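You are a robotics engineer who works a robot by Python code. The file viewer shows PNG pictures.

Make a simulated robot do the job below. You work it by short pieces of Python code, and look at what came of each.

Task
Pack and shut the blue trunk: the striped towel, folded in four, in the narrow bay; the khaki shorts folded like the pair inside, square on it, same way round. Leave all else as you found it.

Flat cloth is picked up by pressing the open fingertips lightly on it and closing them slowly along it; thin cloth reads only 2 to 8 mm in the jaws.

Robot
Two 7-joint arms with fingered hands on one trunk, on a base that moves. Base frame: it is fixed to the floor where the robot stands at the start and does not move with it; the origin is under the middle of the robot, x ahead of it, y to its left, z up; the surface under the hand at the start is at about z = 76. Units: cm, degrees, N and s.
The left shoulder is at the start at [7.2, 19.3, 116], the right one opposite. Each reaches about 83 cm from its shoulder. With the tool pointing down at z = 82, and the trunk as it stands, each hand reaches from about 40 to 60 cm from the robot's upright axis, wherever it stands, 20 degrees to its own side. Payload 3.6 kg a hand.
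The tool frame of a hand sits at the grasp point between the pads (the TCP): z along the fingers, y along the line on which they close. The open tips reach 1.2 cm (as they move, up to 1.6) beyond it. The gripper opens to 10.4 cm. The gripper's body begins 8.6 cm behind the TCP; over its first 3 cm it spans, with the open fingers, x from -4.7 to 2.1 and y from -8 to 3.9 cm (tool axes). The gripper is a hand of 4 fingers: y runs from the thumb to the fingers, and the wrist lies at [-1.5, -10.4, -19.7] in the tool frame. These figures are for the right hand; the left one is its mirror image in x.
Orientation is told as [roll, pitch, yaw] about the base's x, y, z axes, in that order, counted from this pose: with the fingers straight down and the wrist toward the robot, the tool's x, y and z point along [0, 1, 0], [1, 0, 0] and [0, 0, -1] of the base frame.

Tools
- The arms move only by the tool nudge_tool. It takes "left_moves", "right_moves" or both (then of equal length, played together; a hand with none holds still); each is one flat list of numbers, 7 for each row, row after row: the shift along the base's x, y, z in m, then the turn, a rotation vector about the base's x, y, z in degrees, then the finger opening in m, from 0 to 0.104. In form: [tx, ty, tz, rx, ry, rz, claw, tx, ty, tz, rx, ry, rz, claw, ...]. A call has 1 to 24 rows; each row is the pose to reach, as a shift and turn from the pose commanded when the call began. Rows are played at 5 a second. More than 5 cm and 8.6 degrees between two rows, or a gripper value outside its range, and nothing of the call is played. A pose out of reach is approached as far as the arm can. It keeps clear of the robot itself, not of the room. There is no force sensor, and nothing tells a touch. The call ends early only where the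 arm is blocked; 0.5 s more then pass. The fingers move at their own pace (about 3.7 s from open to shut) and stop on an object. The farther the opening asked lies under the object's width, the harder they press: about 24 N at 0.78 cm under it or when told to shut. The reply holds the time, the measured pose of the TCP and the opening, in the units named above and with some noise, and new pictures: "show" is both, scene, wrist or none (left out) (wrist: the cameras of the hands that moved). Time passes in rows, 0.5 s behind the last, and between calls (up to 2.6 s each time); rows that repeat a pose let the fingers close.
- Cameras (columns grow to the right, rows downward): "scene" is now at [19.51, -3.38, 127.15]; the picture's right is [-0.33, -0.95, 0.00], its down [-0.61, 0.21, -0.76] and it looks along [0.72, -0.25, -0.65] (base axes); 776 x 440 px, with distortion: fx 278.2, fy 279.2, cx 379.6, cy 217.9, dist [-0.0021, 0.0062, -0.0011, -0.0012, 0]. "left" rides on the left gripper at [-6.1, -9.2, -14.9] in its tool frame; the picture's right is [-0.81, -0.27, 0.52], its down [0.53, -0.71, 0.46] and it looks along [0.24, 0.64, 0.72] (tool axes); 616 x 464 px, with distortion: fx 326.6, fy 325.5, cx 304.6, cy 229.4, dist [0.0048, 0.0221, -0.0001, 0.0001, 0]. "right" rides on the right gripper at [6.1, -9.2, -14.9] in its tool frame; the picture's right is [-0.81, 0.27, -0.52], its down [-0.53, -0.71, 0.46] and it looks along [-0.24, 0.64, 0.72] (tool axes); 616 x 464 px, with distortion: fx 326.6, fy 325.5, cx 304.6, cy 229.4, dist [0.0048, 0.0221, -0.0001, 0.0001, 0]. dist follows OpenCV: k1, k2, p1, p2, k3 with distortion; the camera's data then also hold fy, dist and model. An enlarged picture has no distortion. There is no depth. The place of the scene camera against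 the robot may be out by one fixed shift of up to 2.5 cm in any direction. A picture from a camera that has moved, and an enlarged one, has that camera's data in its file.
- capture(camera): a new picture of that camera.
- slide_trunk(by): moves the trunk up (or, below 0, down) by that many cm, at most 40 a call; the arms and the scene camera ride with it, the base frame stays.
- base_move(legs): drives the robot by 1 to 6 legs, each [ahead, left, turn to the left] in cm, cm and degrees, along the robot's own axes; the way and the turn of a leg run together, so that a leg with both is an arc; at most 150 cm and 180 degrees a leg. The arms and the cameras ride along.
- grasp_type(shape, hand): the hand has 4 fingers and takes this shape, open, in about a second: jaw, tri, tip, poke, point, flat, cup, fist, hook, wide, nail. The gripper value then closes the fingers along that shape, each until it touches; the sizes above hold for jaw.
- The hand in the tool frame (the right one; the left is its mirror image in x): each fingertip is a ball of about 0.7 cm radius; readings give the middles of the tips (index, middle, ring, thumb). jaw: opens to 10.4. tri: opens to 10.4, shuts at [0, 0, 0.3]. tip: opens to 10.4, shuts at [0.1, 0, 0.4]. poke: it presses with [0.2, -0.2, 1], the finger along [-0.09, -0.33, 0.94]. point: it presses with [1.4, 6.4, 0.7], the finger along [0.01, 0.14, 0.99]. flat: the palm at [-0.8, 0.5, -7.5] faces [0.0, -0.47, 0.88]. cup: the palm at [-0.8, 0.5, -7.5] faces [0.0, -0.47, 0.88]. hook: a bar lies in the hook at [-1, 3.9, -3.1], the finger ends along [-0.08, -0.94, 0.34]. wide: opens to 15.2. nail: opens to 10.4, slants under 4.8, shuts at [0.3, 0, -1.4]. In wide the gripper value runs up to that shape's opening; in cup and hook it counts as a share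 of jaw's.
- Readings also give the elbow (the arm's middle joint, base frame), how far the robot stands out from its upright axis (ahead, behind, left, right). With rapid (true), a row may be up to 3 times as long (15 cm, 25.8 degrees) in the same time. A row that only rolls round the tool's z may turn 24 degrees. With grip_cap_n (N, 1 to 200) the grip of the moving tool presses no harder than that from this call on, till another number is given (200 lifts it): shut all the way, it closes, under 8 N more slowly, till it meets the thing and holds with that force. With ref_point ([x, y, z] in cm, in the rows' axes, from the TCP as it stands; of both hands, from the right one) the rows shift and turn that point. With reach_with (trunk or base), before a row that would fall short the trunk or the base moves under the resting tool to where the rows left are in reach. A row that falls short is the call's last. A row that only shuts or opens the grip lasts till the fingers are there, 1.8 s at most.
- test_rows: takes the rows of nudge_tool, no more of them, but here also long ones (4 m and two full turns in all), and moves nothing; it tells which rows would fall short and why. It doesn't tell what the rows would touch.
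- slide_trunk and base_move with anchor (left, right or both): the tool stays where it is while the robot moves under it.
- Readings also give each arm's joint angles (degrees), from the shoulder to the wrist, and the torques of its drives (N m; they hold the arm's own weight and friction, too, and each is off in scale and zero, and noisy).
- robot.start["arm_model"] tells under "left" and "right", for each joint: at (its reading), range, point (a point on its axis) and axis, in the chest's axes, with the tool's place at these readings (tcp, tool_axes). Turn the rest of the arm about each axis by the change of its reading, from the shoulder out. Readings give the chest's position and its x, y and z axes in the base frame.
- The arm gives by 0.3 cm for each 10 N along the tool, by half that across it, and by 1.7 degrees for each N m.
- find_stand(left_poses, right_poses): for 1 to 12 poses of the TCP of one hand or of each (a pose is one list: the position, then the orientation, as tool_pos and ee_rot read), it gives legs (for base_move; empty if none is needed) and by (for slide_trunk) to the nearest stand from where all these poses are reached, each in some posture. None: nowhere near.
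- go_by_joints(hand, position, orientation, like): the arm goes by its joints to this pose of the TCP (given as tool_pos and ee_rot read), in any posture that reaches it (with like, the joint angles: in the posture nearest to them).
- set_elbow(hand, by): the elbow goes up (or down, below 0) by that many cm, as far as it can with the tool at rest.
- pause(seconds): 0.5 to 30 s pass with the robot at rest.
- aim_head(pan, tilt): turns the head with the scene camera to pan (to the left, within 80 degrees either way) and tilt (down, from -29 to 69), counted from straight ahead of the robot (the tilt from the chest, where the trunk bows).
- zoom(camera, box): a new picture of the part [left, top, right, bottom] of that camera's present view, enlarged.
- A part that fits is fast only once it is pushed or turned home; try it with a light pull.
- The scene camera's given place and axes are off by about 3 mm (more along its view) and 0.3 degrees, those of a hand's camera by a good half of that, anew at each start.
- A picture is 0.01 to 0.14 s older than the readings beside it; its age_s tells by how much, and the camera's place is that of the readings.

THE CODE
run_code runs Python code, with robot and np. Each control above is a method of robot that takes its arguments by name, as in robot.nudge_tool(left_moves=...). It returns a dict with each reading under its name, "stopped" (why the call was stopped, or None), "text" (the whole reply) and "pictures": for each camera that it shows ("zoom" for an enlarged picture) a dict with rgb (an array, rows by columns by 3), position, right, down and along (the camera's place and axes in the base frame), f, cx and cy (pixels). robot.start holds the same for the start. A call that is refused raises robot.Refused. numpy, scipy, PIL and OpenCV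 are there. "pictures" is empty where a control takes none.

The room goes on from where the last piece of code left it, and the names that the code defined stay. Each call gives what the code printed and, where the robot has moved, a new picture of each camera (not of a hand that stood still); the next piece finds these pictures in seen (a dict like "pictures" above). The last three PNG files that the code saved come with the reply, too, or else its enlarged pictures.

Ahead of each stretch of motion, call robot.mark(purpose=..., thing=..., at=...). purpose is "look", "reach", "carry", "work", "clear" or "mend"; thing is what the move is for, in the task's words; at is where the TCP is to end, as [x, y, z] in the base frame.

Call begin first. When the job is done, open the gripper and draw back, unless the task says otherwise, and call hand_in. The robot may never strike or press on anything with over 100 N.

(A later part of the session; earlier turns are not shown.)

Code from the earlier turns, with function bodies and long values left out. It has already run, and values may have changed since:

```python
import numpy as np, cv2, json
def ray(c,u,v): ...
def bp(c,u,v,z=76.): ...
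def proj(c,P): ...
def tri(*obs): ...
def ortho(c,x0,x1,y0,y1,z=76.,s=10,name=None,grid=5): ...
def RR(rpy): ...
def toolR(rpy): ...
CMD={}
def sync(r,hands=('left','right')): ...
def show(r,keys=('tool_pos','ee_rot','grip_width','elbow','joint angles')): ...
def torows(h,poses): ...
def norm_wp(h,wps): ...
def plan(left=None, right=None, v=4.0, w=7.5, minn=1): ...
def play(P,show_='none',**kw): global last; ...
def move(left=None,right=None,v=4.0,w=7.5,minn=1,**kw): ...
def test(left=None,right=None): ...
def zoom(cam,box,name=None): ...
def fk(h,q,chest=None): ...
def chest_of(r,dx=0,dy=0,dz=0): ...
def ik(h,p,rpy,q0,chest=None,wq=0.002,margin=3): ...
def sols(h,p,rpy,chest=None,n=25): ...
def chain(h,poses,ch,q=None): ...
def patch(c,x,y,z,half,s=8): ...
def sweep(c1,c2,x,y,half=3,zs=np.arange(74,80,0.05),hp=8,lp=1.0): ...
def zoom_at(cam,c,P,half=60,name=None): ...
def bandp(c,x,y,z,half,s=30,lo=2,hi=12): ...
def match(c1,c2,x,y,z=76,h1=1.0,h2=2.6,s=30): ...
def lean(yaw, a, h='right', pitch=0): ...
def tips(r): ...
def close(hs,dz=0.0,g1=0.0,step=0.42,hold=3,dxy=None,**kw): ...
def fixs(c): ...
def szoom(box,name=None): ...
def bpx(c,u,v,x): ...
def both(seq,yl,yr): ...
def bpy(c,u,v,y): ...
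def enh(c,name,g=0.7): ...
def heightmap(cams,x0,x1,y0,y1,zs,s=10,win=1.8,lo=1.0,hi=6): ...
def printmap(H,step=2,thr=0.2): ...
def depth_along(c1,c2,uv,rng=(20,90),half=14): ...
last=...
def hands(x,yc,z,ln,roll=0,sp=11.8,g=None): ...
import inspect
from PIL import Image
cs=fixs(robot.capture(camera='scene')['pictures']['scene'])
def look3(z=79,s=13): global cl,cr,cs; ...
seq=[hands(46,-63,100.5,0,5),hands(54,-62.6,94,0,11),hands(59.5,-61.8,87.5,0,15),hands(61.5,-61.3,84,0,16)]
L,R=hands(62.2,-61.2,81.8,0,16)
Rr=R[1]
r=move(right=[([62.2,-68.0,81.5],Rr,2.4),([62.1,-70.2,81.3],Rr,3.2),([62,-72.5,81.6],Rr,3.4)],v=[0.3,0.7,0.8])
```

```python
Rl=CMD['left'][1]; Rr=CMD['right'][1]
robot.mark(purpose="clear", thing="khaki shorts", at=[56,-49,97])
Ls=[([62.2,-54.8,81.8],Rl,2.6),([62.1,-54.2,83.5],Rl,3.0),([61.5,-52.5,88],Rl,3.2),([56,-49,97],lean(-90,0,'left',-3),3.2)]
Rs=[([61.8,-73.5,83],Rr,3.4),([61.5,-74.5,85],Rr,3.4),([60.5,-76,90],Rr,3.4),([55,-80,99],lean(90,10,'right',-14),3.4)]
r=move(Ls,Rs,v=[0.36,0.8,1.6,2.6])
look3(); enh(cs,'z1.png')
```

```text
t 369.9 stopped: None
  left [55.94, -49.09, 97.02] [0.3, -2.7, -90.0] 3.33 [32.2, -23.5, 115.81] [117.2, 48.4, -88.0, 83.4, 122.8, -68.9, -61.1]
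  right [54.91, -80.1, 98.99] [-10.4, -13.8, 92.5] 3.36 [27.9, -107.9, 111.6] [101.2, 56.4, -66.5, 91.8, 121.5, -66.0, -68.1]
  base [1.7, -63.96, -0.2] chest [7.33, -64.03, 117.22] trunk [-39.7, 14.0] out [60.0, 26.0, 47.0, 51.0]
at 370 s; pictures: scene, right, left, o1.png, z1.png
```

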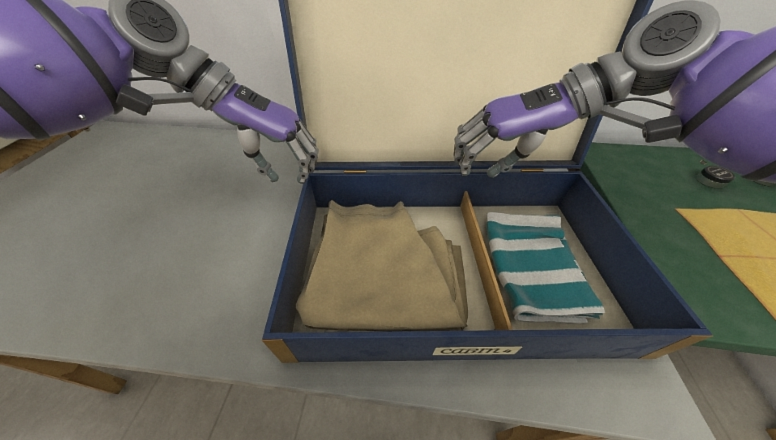

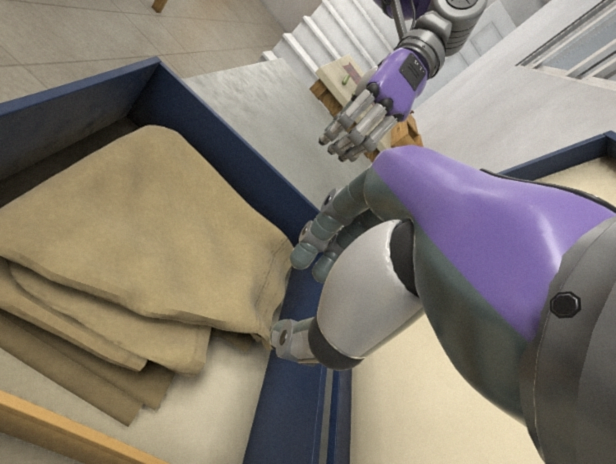

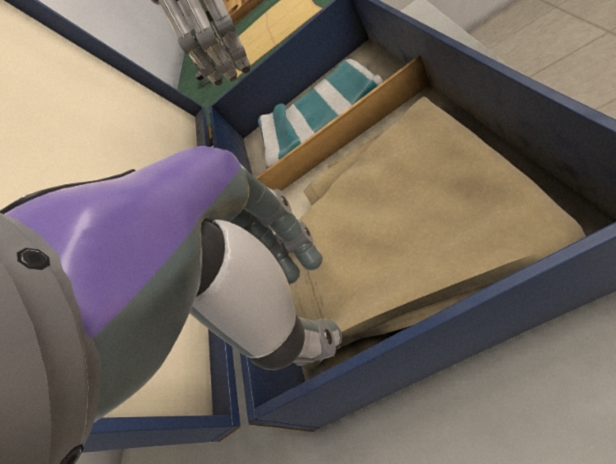

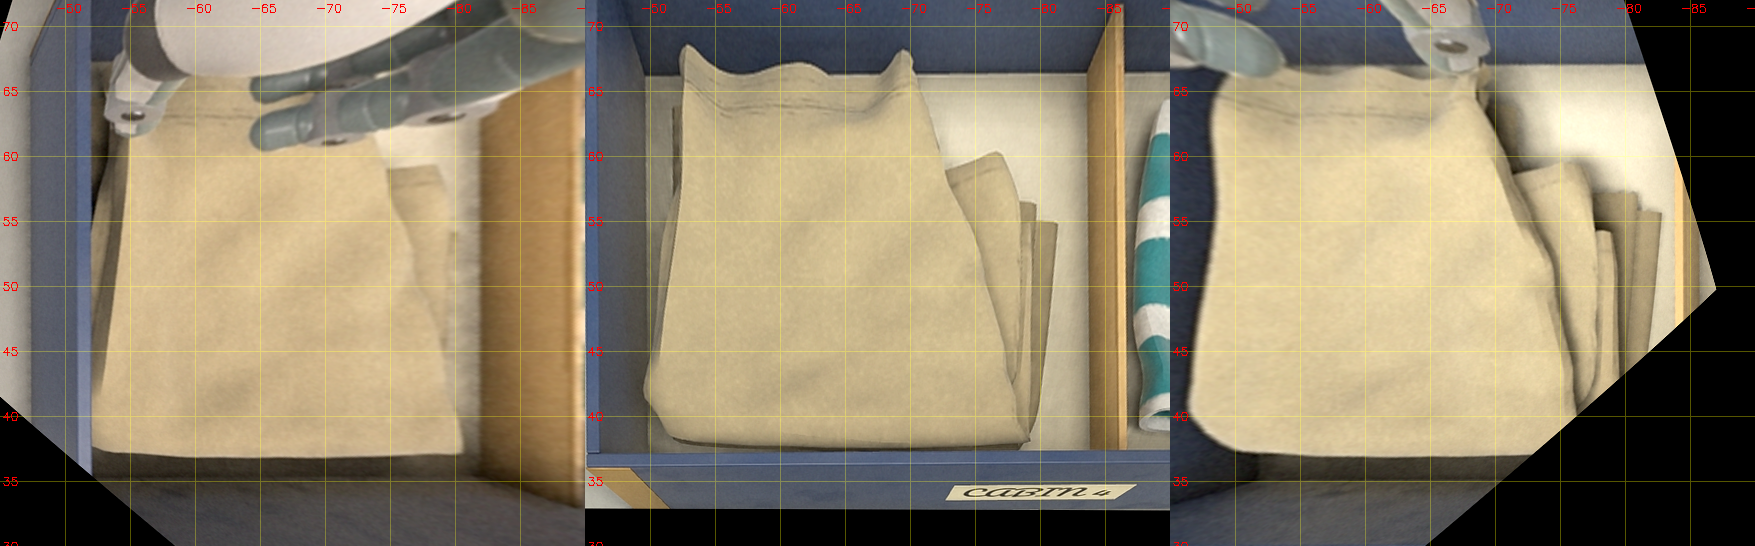

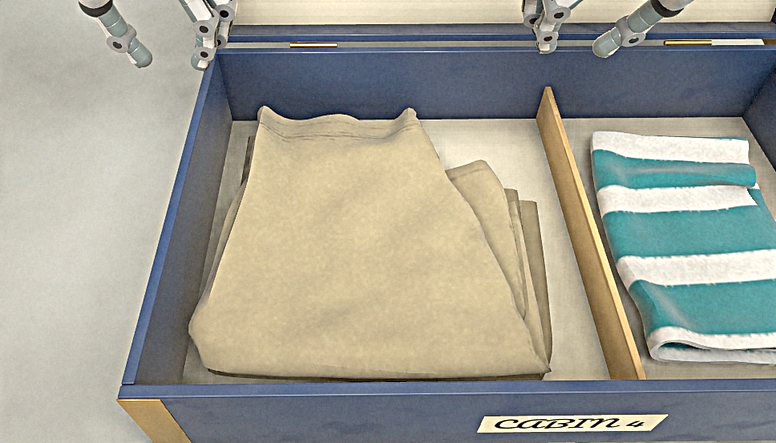

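```python
z1=zoom('right',[0,100,320,440]); enh(z1,'z1.png')
z2=zoom('left',[270,80,616,400]); enh(z2,'z2.png')
z3=szoom([285,190,485,340]); enh(z3,'z3.png')
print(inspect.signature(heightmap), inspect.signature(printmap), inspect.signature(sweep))
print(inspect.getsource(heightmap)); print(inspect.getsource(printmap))
```

```text
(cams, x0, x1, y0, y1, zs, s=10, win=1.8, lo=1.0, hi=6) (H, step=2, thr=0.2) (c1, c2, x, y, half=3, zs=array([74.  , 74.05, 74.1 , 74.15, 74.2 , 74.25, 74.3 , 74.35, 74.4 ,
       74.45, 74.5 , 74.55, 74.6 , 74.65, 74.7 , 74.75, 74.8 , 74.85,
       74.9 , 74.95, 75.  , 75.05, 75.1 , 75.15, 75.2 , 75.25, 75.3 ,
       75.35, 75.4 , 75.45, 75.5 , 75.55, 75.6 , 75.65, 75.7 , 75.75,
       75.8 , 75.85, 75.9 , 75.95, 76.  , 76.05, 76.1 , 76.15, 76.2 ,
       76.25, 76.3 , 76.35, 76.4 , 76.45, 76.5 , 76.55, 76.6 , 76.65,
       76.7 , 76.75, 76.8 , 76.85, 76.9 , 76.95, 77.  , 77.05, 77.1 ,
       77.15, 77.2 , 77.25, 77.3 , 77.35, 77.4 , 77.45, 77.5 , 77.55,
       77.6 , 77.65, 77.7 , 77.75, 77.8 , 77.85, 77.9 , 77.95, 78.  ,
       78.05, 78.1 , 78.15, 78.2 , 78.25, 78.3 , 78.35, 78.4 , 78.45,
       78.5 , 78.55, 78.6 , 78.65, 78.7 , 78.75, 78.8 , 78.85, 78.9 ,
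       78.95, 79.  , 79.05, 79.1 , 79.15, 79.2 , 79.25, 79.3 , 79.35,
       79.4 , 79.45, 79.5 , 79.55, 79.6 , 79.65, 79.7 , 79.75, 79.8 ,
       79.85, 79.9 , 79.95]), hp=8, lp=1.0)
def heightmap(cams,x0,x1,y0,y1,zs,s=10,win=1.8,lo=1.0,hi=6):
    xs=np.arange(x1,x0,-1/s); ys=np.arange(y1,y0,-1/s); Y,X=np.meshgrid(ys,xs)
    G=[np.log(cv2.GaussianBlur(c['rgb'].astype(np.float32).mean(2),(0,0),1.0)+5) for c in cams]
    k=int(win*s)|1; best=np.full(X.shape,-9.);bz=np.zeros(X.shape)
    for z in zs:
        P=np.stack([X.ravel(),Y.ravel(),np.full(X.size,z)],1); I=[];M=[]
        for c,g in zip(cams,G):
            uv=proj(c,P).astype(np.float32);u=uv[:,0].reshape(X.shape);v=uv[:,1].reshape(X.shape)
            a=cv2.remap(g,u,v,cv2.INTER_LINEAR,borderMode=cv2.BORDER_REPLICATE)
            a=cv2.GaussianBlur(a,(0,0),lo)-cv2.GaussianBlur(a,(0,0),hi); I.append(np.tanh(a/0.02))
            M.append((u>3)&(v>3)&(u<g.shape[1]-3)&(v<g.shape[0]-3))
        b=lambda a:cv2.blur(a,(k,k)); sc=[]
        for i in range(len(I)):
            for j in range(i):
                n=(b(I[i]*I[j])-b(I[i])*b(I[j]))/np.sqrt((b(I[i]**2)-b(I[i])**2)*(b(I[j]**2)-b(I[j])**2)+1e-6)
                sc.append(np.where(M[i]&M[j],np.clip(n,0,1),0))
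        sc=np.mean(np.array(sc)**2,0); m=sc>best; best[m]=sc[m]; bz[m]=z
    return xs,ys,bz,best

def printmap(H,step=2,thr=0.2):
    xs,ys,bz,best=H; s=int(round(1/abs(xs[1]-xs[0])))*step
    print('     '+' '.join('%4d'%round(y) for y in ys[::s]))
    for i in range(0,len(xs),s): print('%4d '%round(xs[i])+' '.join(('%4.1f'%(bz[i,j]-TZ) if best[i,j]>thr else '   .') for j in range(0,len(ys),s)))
at 370 s; pictures: z1.png, z2.png, z3.png
```

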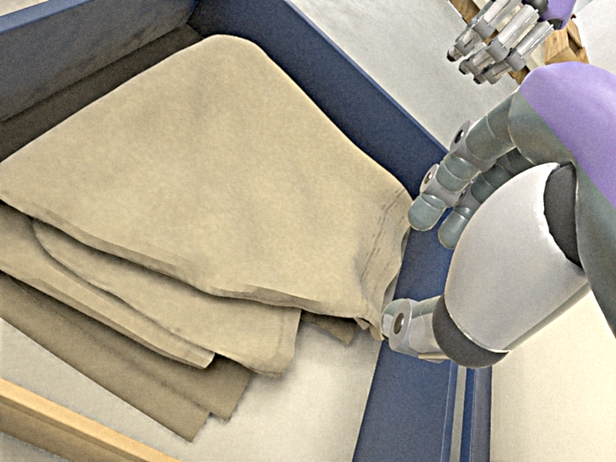

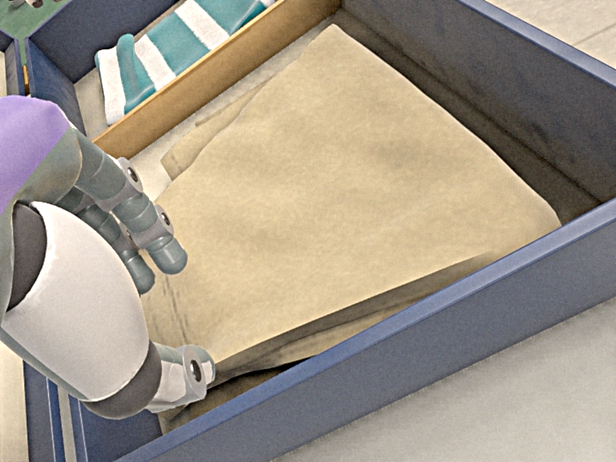

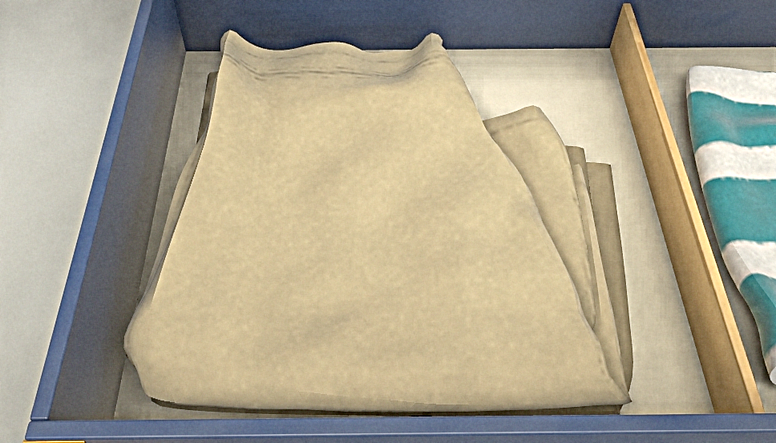

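```python
a=zoom('right',[60,300,220,420]); enh(a,'z1.png')
b=szoom([410,218,480,290]); enh(b,'z2.png')
H=heightmap([z3,z2,z1],35,69,-84,-48,np.arange(76,87,0.15),win=2.6)
printmap(H,2,0.12)
```

```text
-48  -50  -52  -54  -56  -58  -60  -62  -64  -66  -68  -70  -72  -74  -76  -78  -80  -82
  69  4.3    .  0.4  3.3  4.5  1.2  3.0  5.4  2.7    .  1.0  8.8  0.6  2.4  2.4  1.0    .    .
  67  6.1  9.4  0.4  3.3  3.3  2.2  3.1  3.9    .    .    .    .  0.7  2.5  1.9  0.7    .    .
  65    .  0.2  0.6  4.9  4.5  4.0  4.9  0.1  3.6    .    .    .    .  0.6    .  3.1  7.2    .
  63 10.9  4.6  0.6  0.6  4.5  4.6  4.8  4.6  1.8  3.9  5.2  4.0  2.7  1.0  1.6  1.8    .    .
  61 11.1  4.6  0.4  0.9 10.0  4.9  4.9  4.8  4.8  4.8  5.7  4.5    .  1.6  1.5  8.1  1.0  7.2
  59 11.1  4.6  0.2  6.6  5.1  4.9  4.9  4.8  6.1  5.8  6.9  9.9  9.4  9.0  4.6  3.6  1.2  5.2
  57 11.1  4.5  3.7  6.4  5.1  4.9  4.8  4.3  4.5  5.2  5.2  5.4  5.4  8.5  4.2  4.5  5.8  1.0
  55 11.1  4.5  9.3  6.3  8.1  4.5  4.3  4.3  4.8  4.9  4.9  4.9  5.4  5.4  8.4  5.5 10.8  7.2
  53  4.9  4.6  9.1  6.3  9.6  4.3  4.2  4.6  4.8  4.8  4.6  4.8  5.5  4.9  4.8  1.5  9.7  1.5
  51  4.9  4.9  6.4  6.0  9.7  4.3  4.3  4.5  4.5  4.5  4.6  5.4  5.4  4.6  4.5  4.0  0.1  8.7
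  49  5.1  5.1  6.4  6.3  5.4  4.2  4.2  4.2  4.2  4.2  4.8  5.2  5.2  5.2  4.8  5.4  6.1  7.3
  47  5.5 10.9  6.4  6.4  4.9  4.3  4.2  4.2  4.2  4.2  4.8  5.4  5.2  5.4  5.1  0.1  3.3  7.2
  45  5.5 10.8  6.4  6.4    .  4.3  4.2  4.2  4.2  4.2  4.6  5.4  5.4  5.5  5.1  0.2  2.7  8.5
  43  5.5  6.1  6.3  5.8  5.8  4.6  4.3  4.5  4.6  4.6  9.7  5.2  5.4  5.2  5.1  0.7  3.0  8.5
  41  5.5  5.7  5.8  5.8  5.8  5.2  5.2  5.1  4.9  4.9  5.1  5.4  5.4  5.4  5.2  6.3 10.9  7.0
  39    .  5.5  5.5  4.5  4.3  5.1  5.2  5.2  5.2  5.1  5.2  5.1  5.2  4.9  5.2    .  2.4    .
  37    .    .  1.8  1.8  1.9  1.9  1.9  2.1  4.5  4.5  4.5  4.5  4.3  4.3  2.1  2.1    .    .
at 370 s; pictures: z1.png, z2.png
```

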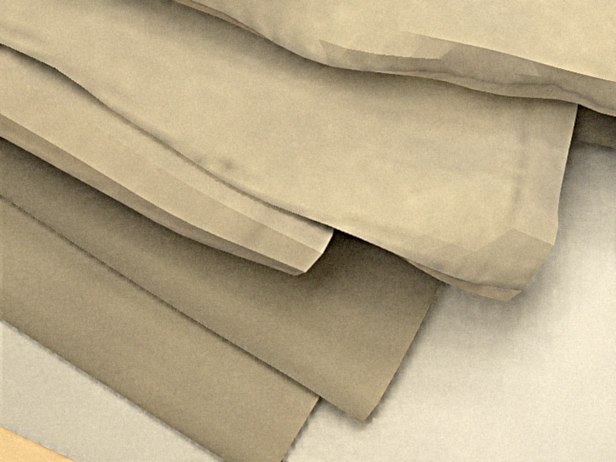

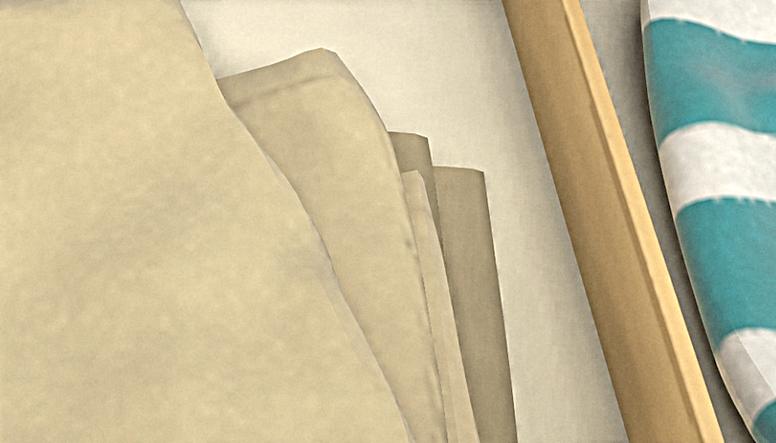

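```python
a=szoom([465,195,635,335]); enh(a,'z1.png',0.9)
b=zoom('left',[240,40,420,175]); enh(b,'z2.png',0.9)
ortho(a,33,70,-112,-82,z=78.3,s=22,name='z3.png');
```

```text
at 370 s; pictures: z1.png, z2.png, z3.png
```

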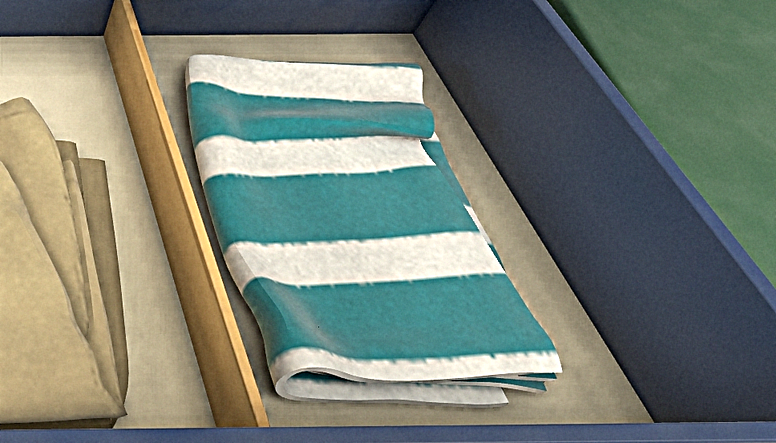

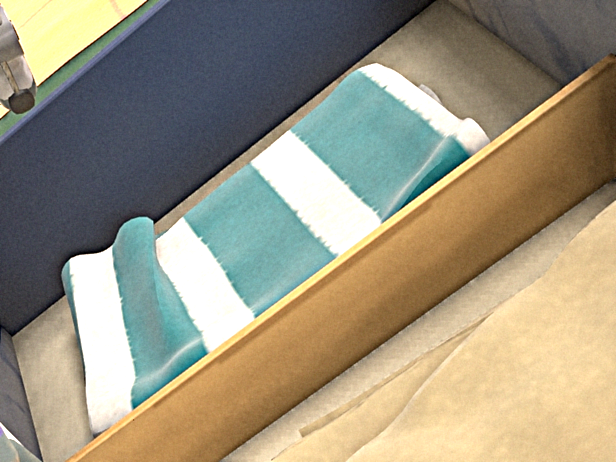

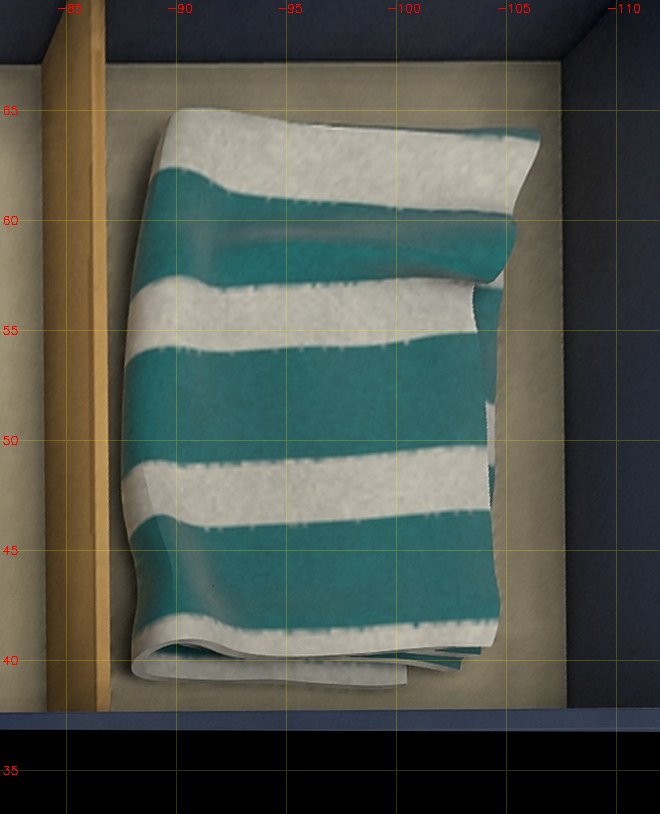

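```python
robot.mark(purpose="look", thing="lid of the blue trunk", at=[55,-80,99])
r=robot.aim_head(pan=-14,tilt=20); show(r)
cs=fixs(r['pictures']['scene']); print(cs['position'])
Image.fromarray(cs['rgb']).resize((1552,880),Image.LANCZOS).save('s.png')
```

```text
t 371.2 stopped: None
  left [55.98, -49.11, 97.0] [0.1, -2.7, -90.1] 3.33 [32.2, -23.5, 115.81] [117.2, 48.2, -88.0, 83.2, 122.9, -69.1, -61.1]
  right [54.95, -80.1, 98.97] [-10.3, -13.9, 92.5] 3.36 [27.9, -107.8, 111.5] [101.2, 56.3, -66.5, 91.5, 121.6, -66.2, -68.3]
  base [1.7, -63.97, -0.2] chest [7.34, -64.03, 117.23] trunk [-39.7, 14.0] out [60.0, 26.0, 47.0, 51.0]
[ 21.9  -67.15 131.36]
at 371 s; pictures: scene, s.png
```

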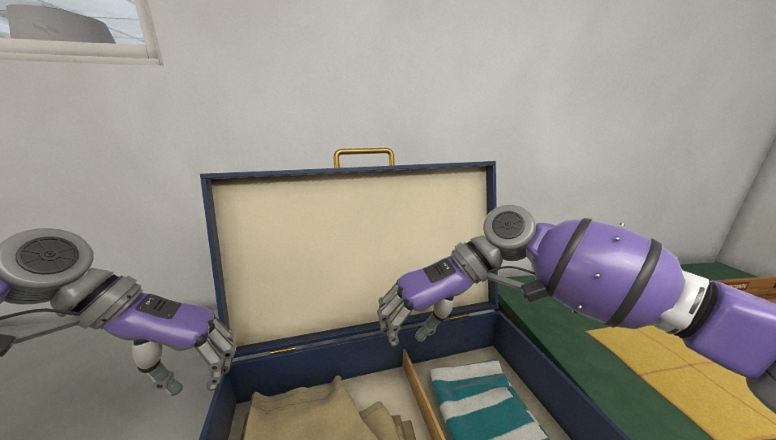

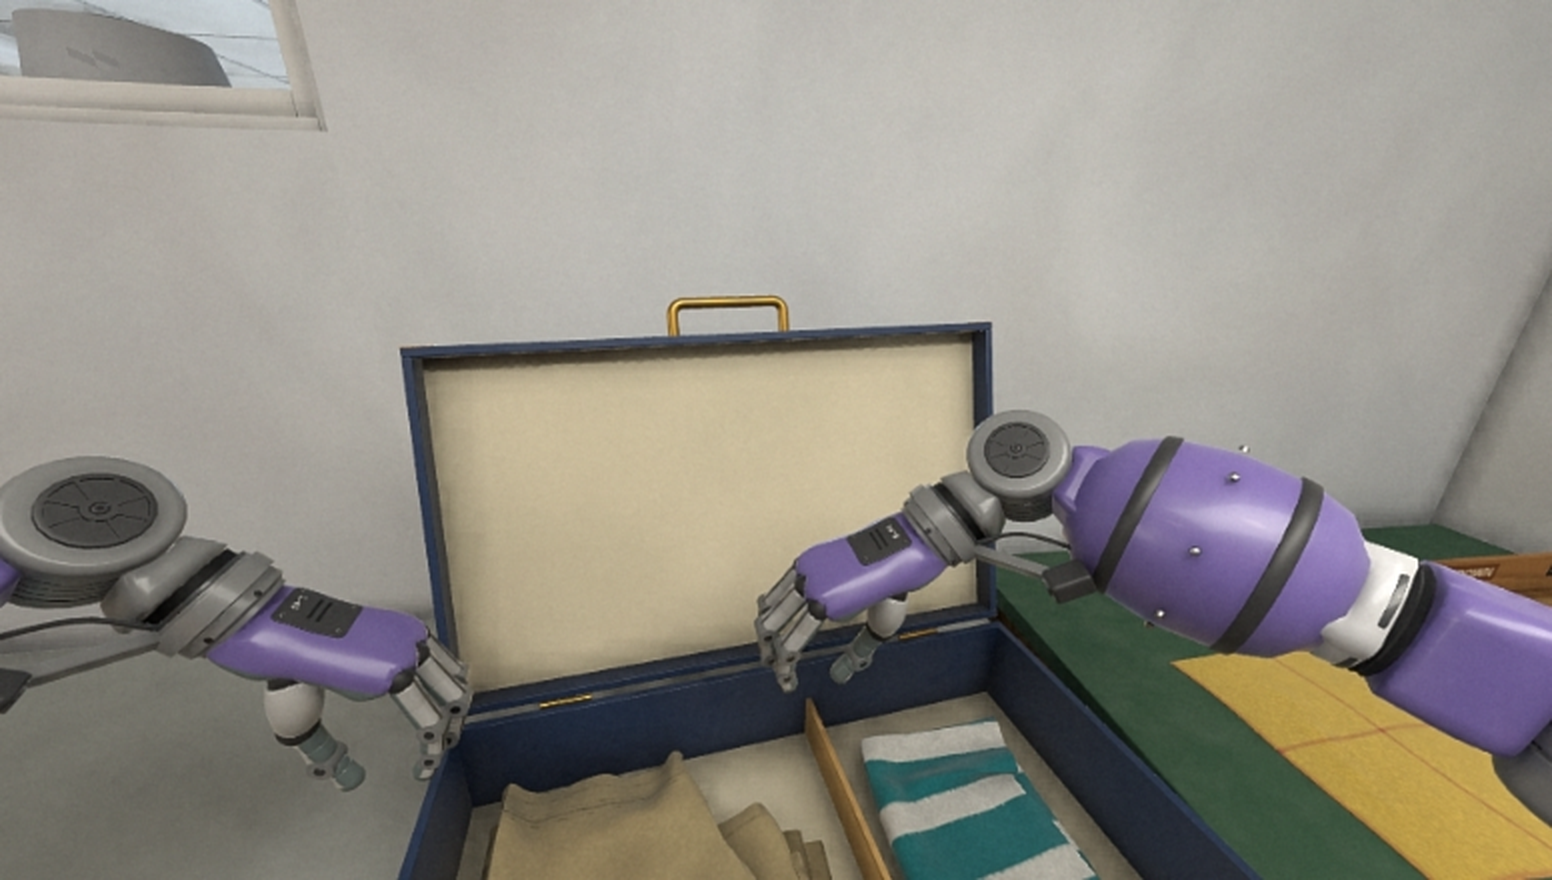

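```python
zh=szoom([315,130,415,190],'z1.png')
zl=szoom([190,160,260,205],'z2.png')
zg=szoom([215,330,325,390],'z3.png')
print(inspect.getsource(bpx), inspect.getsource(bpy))
for nm,u,v in [('TL',200.5,174.3),('TR',495.5,161.5)]:
    print(nm,bpx(cs,u,v,78.6), bpy(cs,u,v,-47.9 if nm=='TL' else -110))
for x in (80,81,82): print(x,[bpx(cs,u,v,x).round(1) for u,v in [(336.7,160),(391.7,157),(364,150.7)]])
```

```text
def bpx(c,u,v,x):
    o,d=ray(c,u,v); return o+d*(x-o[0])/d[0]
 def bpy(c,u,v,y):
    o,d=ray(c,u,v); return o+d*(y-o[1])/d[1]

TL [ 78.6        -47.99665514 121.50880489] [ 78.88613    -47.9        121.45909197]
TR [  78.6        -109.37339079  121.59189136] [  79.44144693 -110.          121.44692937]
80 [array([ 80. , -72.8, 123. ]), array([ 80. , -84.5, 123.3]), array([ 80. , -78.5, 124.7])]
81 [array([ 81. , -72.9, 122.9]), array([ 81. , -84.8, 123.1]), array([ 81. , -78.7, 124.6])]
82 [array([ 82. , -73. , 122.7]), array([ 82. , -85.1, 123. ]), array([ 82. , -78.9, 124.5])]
at 371 s; pictures: z1.png, z2.png, z3.png
```

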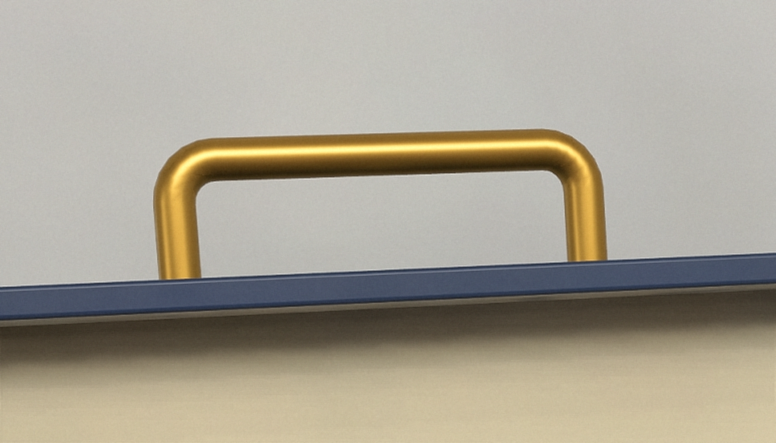

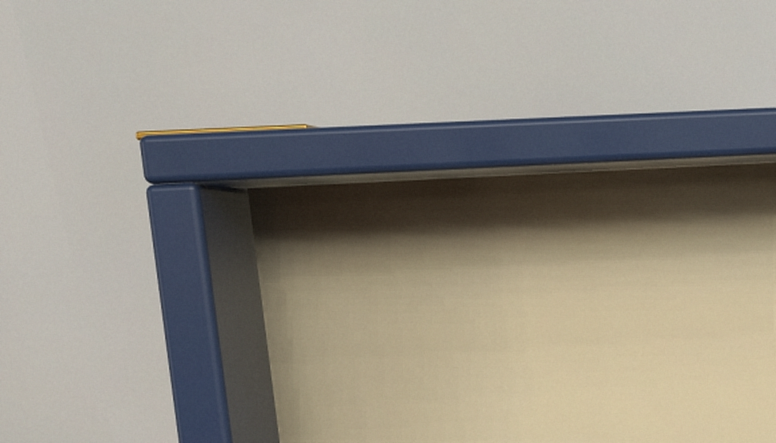

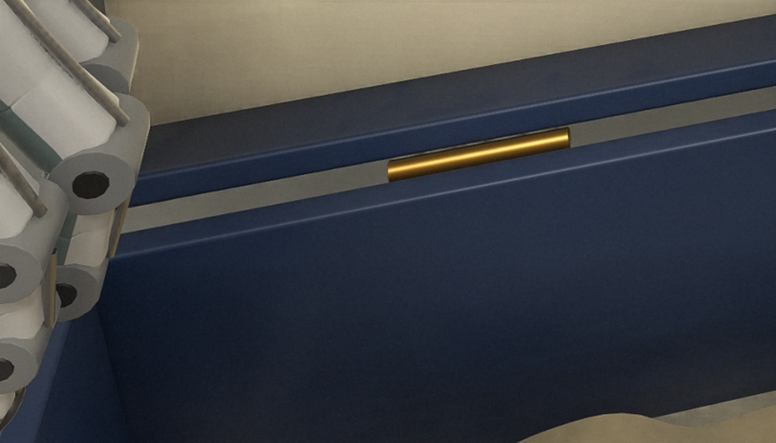

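```python
for x in (69.6,70,70.4): print(x,bpx(zg,390,171,x).round(2),bpx(zg,568,138,x).round(2))
HG=np.array([70.1,86.8]); BAR=np.array([81.6,124.55]); YB=-78.9
def arc(t,dn,deep=0.8,HG=HG,BAR=BAR,yaw=0):
    # t: degrees shut so far; dn: fingers' slope below level
    a=np.radians(t); v=BAR-HG
    b=HG+np.array([v[0]*np.cos(a)-v[1]*np.sin(a), v[0]*np.sin(a)+v[1]*np.cos(a)])
    d=np.radians(dn); p=b+deep*np.array([np.cos(d),-np.sin(d)])
    return [p[0],YB+0.8,p[1]],[0,-(90-dn),yaw]
for d0,d1 in [(55,55),(60,40),(55,35),(50,50),(50,65)]:
    ps=[]
    for t in np.linspace(0,104.3,7):
        p,o=arc(t,d0+(d1-d0)*t/104.3); ps.append([float(x) for x in p+o])
    r=robot.find_stand(right_poses=ps); print(d0,d1,r['text'])
print(np.round(ps,1))
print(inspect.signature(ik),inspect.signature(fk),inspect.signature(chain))
print([ (j['range']) for j in robot.start['arm_model']['right']['joints']] if 'joints' in robot.start['arm_model']['right'] else robot.start['arm_model']['right'])
```

```text
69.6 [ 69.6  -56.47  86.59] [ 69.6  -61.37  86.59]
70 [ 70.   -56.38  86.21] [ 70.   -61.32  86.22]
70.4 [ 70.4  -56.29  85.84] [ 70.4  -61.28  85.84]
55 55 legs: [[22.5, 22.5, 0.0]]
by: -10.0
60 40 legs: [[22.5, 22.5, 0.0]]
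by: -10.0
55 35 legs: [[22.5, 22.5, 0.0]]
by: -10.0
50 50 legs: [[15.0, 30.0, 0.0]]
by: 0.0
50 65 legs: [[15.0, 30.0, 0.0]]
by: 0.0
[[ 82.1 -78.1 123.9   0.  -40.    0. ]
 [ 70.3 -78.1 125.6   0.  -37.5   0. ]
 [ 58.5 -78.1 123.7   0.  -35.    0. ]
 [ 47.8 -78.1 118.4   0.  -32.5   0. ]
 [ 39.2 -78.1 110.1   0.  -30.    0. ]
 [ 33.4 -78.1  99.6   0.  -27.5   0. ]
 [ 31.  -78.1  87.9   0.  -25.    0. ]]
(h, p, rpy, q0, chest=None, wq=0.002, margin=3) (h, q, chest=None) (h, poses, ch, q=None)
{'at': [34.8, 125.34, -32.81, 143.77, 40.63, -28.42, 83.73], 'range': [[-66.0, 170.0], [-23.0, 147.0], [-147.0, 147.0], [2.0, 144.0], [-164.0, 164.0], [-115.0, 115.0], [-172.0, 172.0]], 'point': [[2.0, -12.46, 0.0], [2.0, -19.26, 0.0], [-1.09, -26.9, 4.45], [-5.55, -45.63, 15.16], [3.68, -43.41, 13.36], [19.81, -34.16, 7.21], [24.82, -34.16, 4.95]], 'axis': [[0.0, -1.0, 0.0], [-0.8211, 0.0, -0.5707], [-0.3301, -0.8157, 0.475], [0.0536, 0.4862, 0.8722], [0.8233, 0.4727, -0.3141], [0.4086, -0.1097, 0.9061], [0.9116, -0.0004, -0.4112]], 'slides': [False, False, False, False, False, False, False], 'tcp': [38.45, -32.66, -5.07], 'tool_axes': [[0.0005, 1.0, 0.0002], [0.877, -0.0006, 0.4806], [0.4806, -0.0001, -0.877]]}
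at 371 s; pictures: scene
```

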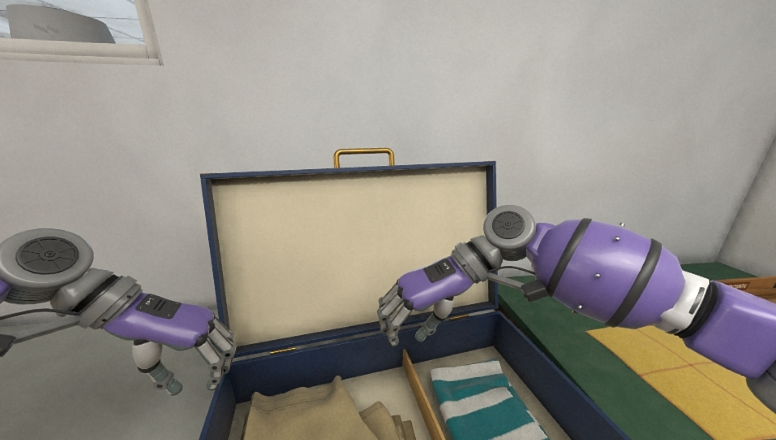

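```python
for d0,d1 in [(55,55),(55,35),(45,45)]:
    W=[([62,-79,112],[0,-25,40],3.4)]+[(*arc(t,d0+(d1-d0)*t/104.3),3.4) for t in np.linspace(0,104.3,9)]
    print(d0,d1); test(right=W)
```

```text
55 55
right hand would fall short: row 6, 7, 8, 9, 10 (row 6: joint 4 at its end (1 is at the shoulder); short by 1.5 cm and 0.0 degrees; the last pose is in reach with the trunk moved by 10.0 cm; with reach_with the robot looks for a place from which the rows are in reach)
right fingertips at the last pose, as now bent (base frame): [[33.3, -77.6, 89.0], [33.3, -79.3, 89.0], [33.1, -81.0, 89.3], [29.3, -78.3, 86.3]]
55 35
right hand would fall short: row 6, 7, 8, 9, 10 (row 6: joint 4 at its end (1 is at the shoulder); short by 4.1 cm and 1.0 degrees; another posture of the arm reaches the last pose; with reach_with the robot looks for a place from which the rows are in reach)
right fingertips at the last pose, as now bent (base frame): [[33.0, -77.6, 89.9], [33.0, -79.3, 89.9], [32.8, -81.0, 90.1], [30.2, -78.3, 86.0]]
45 45
right hand would fall short: row 6, 7, 8, 9, 10 (row 6: joint 4 at its end (1 is at the shoulder); short by 4.4 cm and 0.0 degrees; the last pose is in reach with the trunk moved by 5.0 cm; with reach_with the robot looks for a place from which the rows are in reach)
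right fingertips at the last pose, as now bent (base frame): [[33.2, -77.6, 89.5], [33.2, -79.3, 89.5], [33.0, -81.0, 89.7], [29.7, -78.3, 86.1]]
at 371 s; pictures: scene
```

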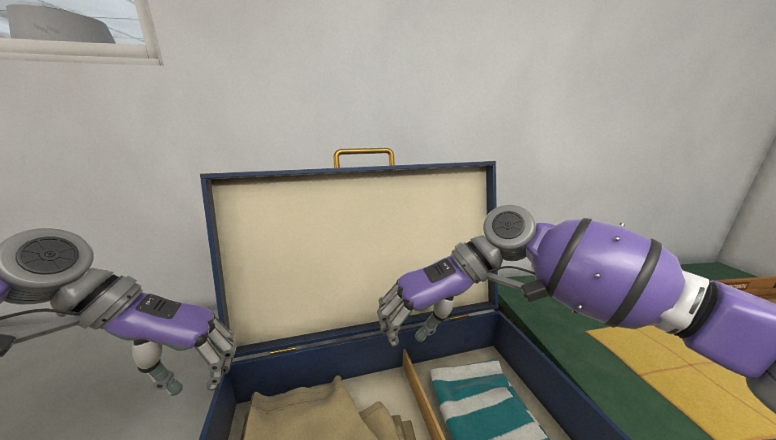

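```python
cams=[(k,v) for k,v in globals().items() if isinstance(v,dict) and 'rgb' in v and 'along' in v]
P=np.array([[x,y,z] for x in (-30,-45,-55) for y in (-40,-64,-90) for z in (5,60)],float)
for k,c in cams:
    d=(P-np.array(c['position']))@np.array(c['along'])
    uv=proj(c,P); h,w=c['rgb'].shape[:2]
    ok=(d>0)&(uv[:,0]>0)&(uv[:,0]<w)&(uv[:,1]>0)&(uv[:,1]<h)
    if ok.any(): print(k,np.round(c['position']),P[ok].tolist())
print(len(cams))
ch=chest_of(last)
q=np.array(last['right_joint angles'])
poses=[([58,-80,106],[-5,-20,60]),([66,-79,120],[0,-30,25])]+[arc(t,55-15*t/104.3) for t in (0,15,30,45)]
q=chain('right',[(list(np.round(p,1)),list(np.round(o))) for p,o in poses],ch,q)
for back in (12,20):
    print(back)
    ch2=(ch[0]-np.array([back,0,0]),ch[1])
    chain('right',[(list(np.round(p,1)),list(np.round(o))) for p,o in [arc(t,55-15*t/104.3) for t in (45,60,75,90,104.3)]],ch2,q)
```

```text
L8 [ 46.  25. 101.] [[-30.0, -64.0, 5.0], [-30.0, -90.0, 5.0]]
L9 [ 43.  23. 123.] [[-30.0, -64.0, 5.0], [-30.0, -90.0, 5.0], [-45.0, -64.0, 5.0], [-45.0, -90.0, 5.0], [-55.0, -90.0, 5.0]]
S9 [ 20.   2. 126.] [[-30.0, -40.0, 5.0], [-30.0, -40.0, 60.0], [-30.0, -64.0, 5.0], [-30.0, -64.0, 60.0], [-30.0, -90.0, 5.0], [-30.0, -90.0, 60.0], [-45.0, -40.0, 5.0], [-45.0, -40.0, 60.0], [-45.0, -64.0, 5.0], [-45.0, -64.0, 60.0], [-45.0, -90.0, 5.0], [-45.0, -90.0, 60.0], [-55.0, -40.0, 5.0], [-55.0, -40.0, 60.0], [-55.0, -64.0, 5.0], [-55.0, -64.0, 60.0], [-55.0, -90.0, 5.0], [-55.0, -90.0, 60.0]]
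99
right [np.int64(58), np.int64(-80), np.int64(106)] [np.int64(-5), np.int64(-20), np.int64(60)] err 0.0 0.0 [107.  62. -67. 102. 106. -49. -27.] m 42 elbow [  26. -110.  114.]
right [np.int64(66), np.int64(-79), np.int64(120)] [np.int64(0), np.int64(-30), np.int64(25)] err 0.0 0.0 [120.  50. -63.  98.  68. -56.  26.] m 46 elbow [  31. -106.  118.]
right [np.float64(82.1), np.float64(-78.1), np.float64(123.9)] [np.float64(0.0), np.float64(-35.0), np.float64(0.0)] err 0.0 0.0 [129.  20. -71.  53.  44. -53.  39.] m 41 elbow [ 39. -92. 123.]
right [np.float64(71.9), np.float64(-78.1), np.float64(125.6)] [np.float64(0.0), np.float64(-37.0), np.float64(0.0)] err 0.0 0.0 [128.  36. -69.  89.  40. -70.  53.] m 42 elbow [ 35. -99. 122.]
right [np.float64(61.7), np.float64(-78.1), np.float64(124.6)] [np.float64(0.0), np.float64(-39.0), np.float64(0.0)] err 0.0 0.0 [128.  47. -67. 116.  39. -82.  64.] m 28 elbow [  32. -104.  121.]
right [np.float64(52.1), np.float64(-78.1), np.float64(121.0)] [np.float64(0.0), np.float64(-41.0), np.float64(0.0)] err 0.0 0.0 [126.  54. -66. 140.  39. -94.  75.] m 4 elbow [  29. -107.  120.]
12
right [np.float64(52.1), np.float64(-78.1), np.float64(121.0)] [np.float64(0.0), np.float64(-41.0), np.float64(0.0)] err 0.0 0.0 [123.  47. -71. 116.  31. -77.  67.] m 28 elbow [  20. -104.  119.]
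right [np.float64(43.7), np.float64(-78.1), np.float64(115.1)] [np.float64(0.0), np.float64(-44.0), np.float64(0.0)] err 0.0 0.0 [116.  55. -73. 139.  20. -87.  79.] m 5 elbow [  17. -107.  116.]
right [np.float64(37.2), np.float64(-78.1), np.float64(107.1)] [np.float64(0.0), np.float64(-46.0), np.float64(0.0)] err 5.9 3.8 [120.  51. -98. 141.   5. -92.  94.] m 3 elbow [  19. -106.  116.]
right [np.float64(32.9), np.float64(-78.1), np.float64(97.8)] [np.float64(0.0), np.float64(-48.0), np.float64(0.0)] err 4.6 6.2 [  89.   51. -110.  141.  -45.  -99.  100.] m 3 elbow [  15. -106.  105.]
right [np.float64(31.3), np.float64(-78.1), np.float64(88.1)] [np.float64(0.0), np.float64(-50.0), np.float64(0.0)] err 0.0 0.0 [  82.   53. -118.  138.  -54.  -99.  106.] m 6 elbow [  13. -107.  103.]
20
right [np.float64(52.1), np.float64(-78.1), np.float64(121.0)] [np.float64(0.0), np.float64(-41.0), np.float64(0.0)] err 0.0 0.0 [123.  40. -73.  97.  30. -66.  62.] m 47 elbow [  15. -101.  119.]
right [np.float64(43.7), np.float64(-78.1), np.float64(115.1)] [np.float64(0.0), np.float64(-44.0), np.float64(0.0)] err 0.0 0.0 [115.  50. -74. 122.  18. -75.  74.] m 22 elbow [  11. -105.  116.]
right [np.float64(37.2), np.float64(-78.1), np.float64(107.1)] [np.float64(0.0), np.float64(-46.0), np.float64(0.0)] err 0.0 0.0 [103.  56. -80. 138.  -0. -81.  84.] m 6 elbow [   8. -108.  111.]
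right [np.float64(32.9), np.float64(-78.1), np.float64(97.8)] [np.float64(0.0), np.float64(-48.0), np.float64(0.0)] err 0.0 0.0 [ 88.  57. -90. 140. -26. -84.  93.] m 4 elbow [   6. -108.  106.]
right [np.float64(31.3), np.float64(-78.1), np.float64(88.1)] [np.float64(0.0), np.float64(-50.0), np.float64(0.0)] err 0.0 0.0 [ 77.  53. -99. 129. -46. -83. 104.] m 15 elbow [   4. -107.  102.]
at 371 s; pictures: none, as the robot has not moved
```

```python
for k,nm in (('L9','z1.png'),('S9','z2.png')):
    c=globals()[k]; print(k,c['along'],c['rgb'].shape)
    im=np.ascontiguousarray(c['rgb']).copy()
    pts=np.array([[x,y,0.] for x,y in [(-20,-20),(-55,-20),(-55,-115),(-20,-115),(-20,-20)]])
    for a,b in zip(pts[:-1],pts[1:]):
        uv=proj(c,np.linspace(a,b,40))
        for u,v in uv:
            if abs(u)<3000 and abs(v)<3000: cv2.circle(im,(int(u),int(v)),1,(255,0,0),-1)
    Image.fromarray(im).resize((im.shape[1]*2,im.shape[0]*2),Image.LANCZOS).save(nm)
```

```text
L9 [ 0.2443 -0.6444 -0.7246] (464, 616, 3)
S9 [ 0.1854 -0.6822 -0.7072] (440, 776, 3)
at 371 s; pictures: z1.png, z2.png
```

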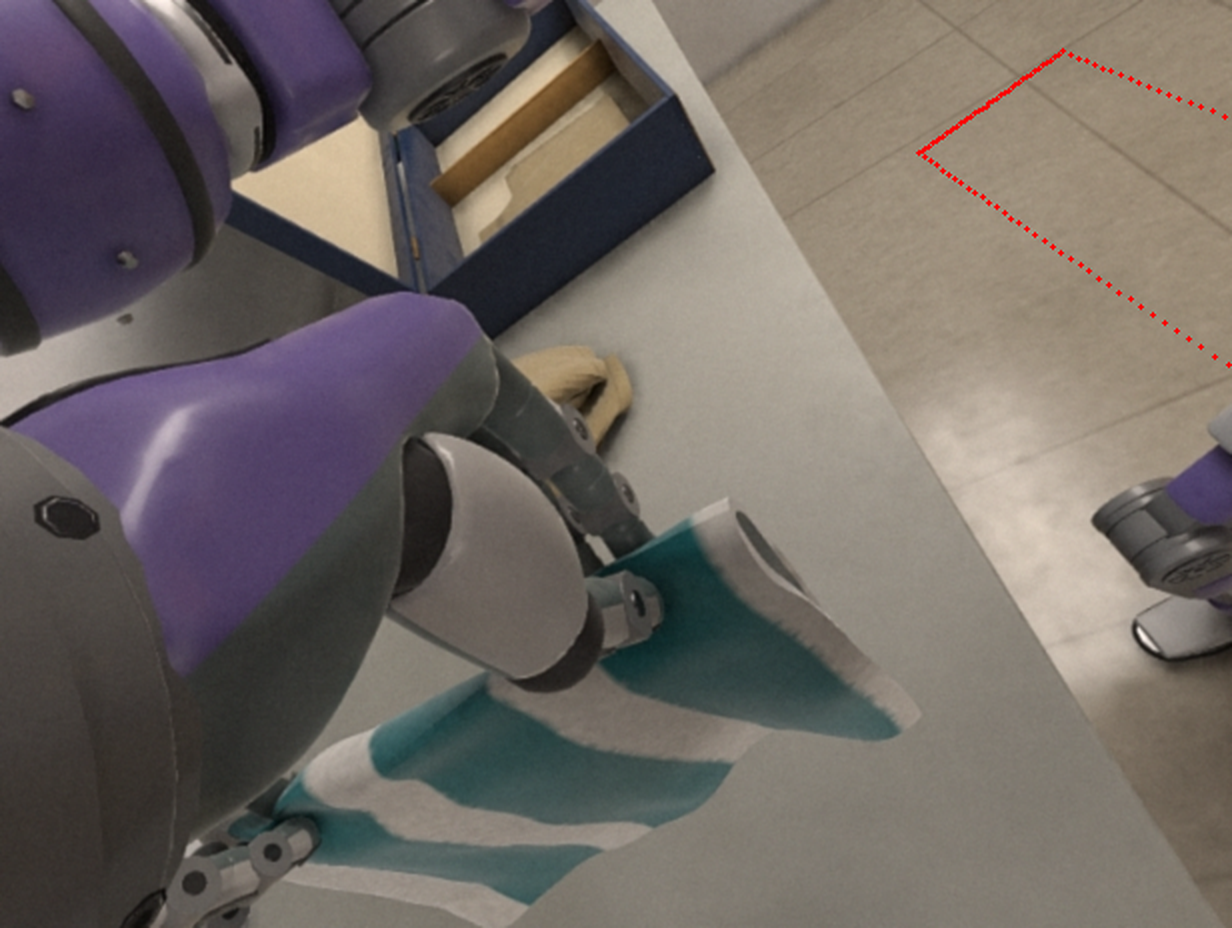

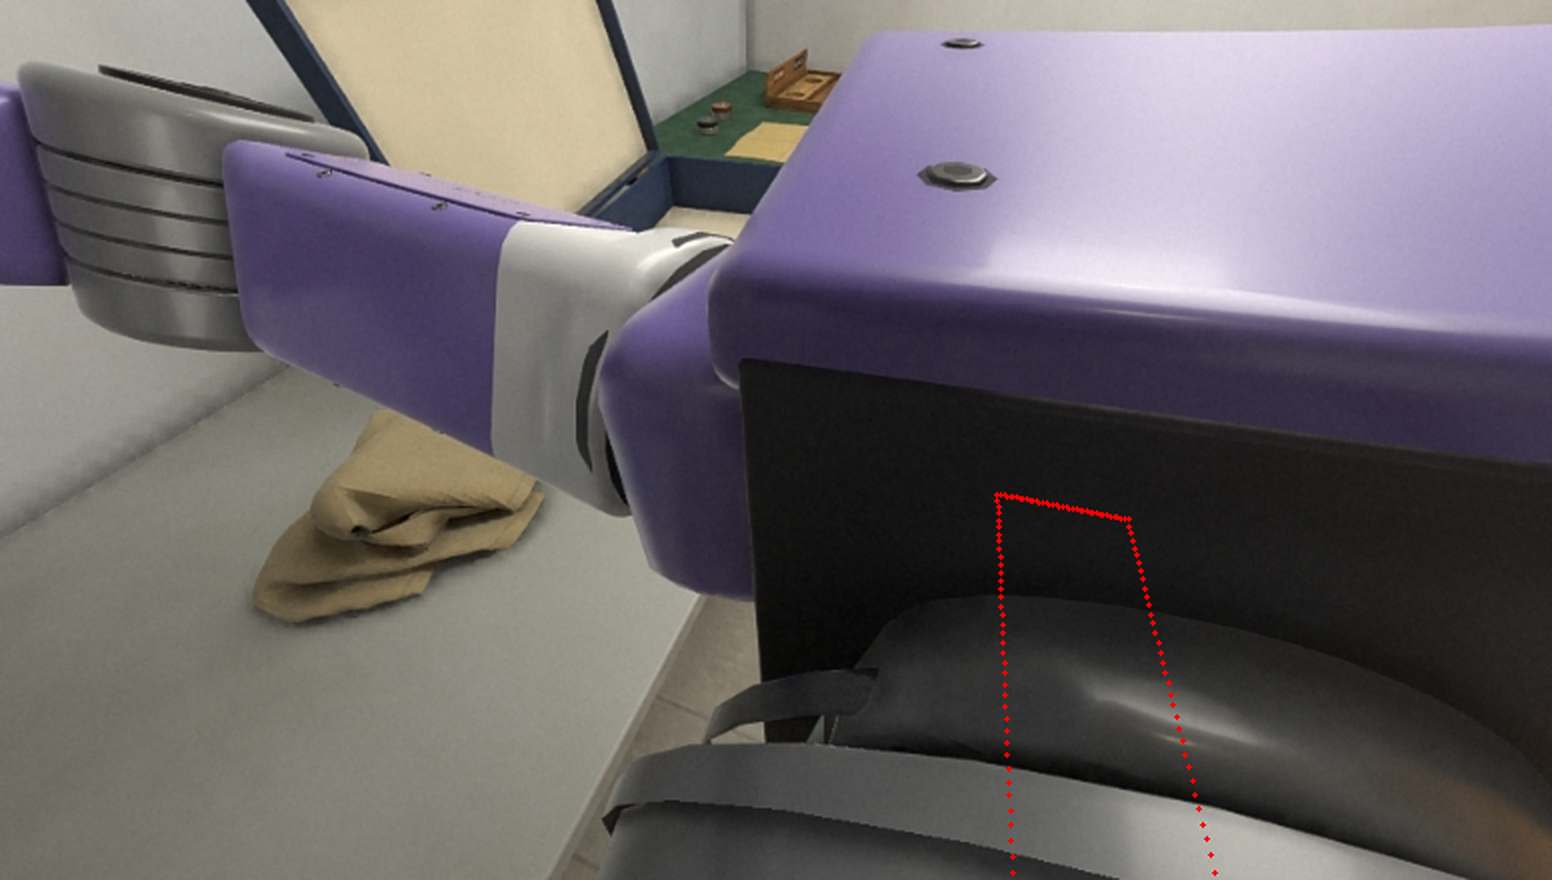

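```python
pre,o=arc(0,55,deep=-7.5)
Rs=[([58,-80,108],[-5,-18,60],3.6),([66,-79,122],[0,-30,25],3.6),([72,-78.3,129.5],[0,-35,6],3.6),(pre,o,3.6)]
Ls=[([50,-42,99],[0,-3,-78],3.3),([44,-35,100],[0,-8,-62],3.3),([41,-31.5,100],[0,-12,-53],3.3),([40,-30,100],[0,-14,-50],3.3)]
t=test(Ls,Rs)
if 'every row is in reach' in t['text']:
    robot.mark(purpose="reach", thing="handle of the trunk's lid", at=[round(float(x),1) for x in pre])
    r=move(Ls,Rs,v=[3.5,3.8,3.0,2.0])
    cr=robot.capture(camera='right')['pictures']['right']
    print(proj(cr,np.array([[81.6,-78.9,124.55],[81.6,-72.9,124.55],[81.6,-84.9,124.55]])))
```

```text
every row is in reach
left fingertips at the last pose, as now bent (base frame): [[41.0, -32.2, 100.2], [42.3, -31.2, 100.2], [43.6, -30.1, 100.6], [38.6, -28.3, 99.1]]
right fingertips at the last pose, as now bent (base frame): [[79.5, -77.6, 131.7], [79.5, -79.3, 131.7], [79.3, -81.0, 132.0], [75.5, -78.3, 129.1]]
t 375.0 stopped: None
  left [39.97, -30.09, 100.06] [-0.1, -14.0, -50.2] 3.33 [2.9, -14.1, 116.3] [119.2, 107.2, -89.9, 119.8, 126.7, -52.4, -49.9]
  right [77.29, -78.23, 130.75] [0.0, -34.9, 0.0] 3.61 [36.3, -94.1, 127.3] [139.2, 25.2, -77.3, 62.2, 52.1, -60.2, 41.8]
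  base [1.7, -63.96, -0.2] chest [7.35, -64.03, 117.3] trunk [-39.7, 14.0] out [79.0, 26.0, 58.0, 37.0]
[[254.36285406 328.48064279]
 [180.09672284 288.51848492]
 [319.98700238 363.94422555]]
at 375 s; pictures: scene, right, left
```

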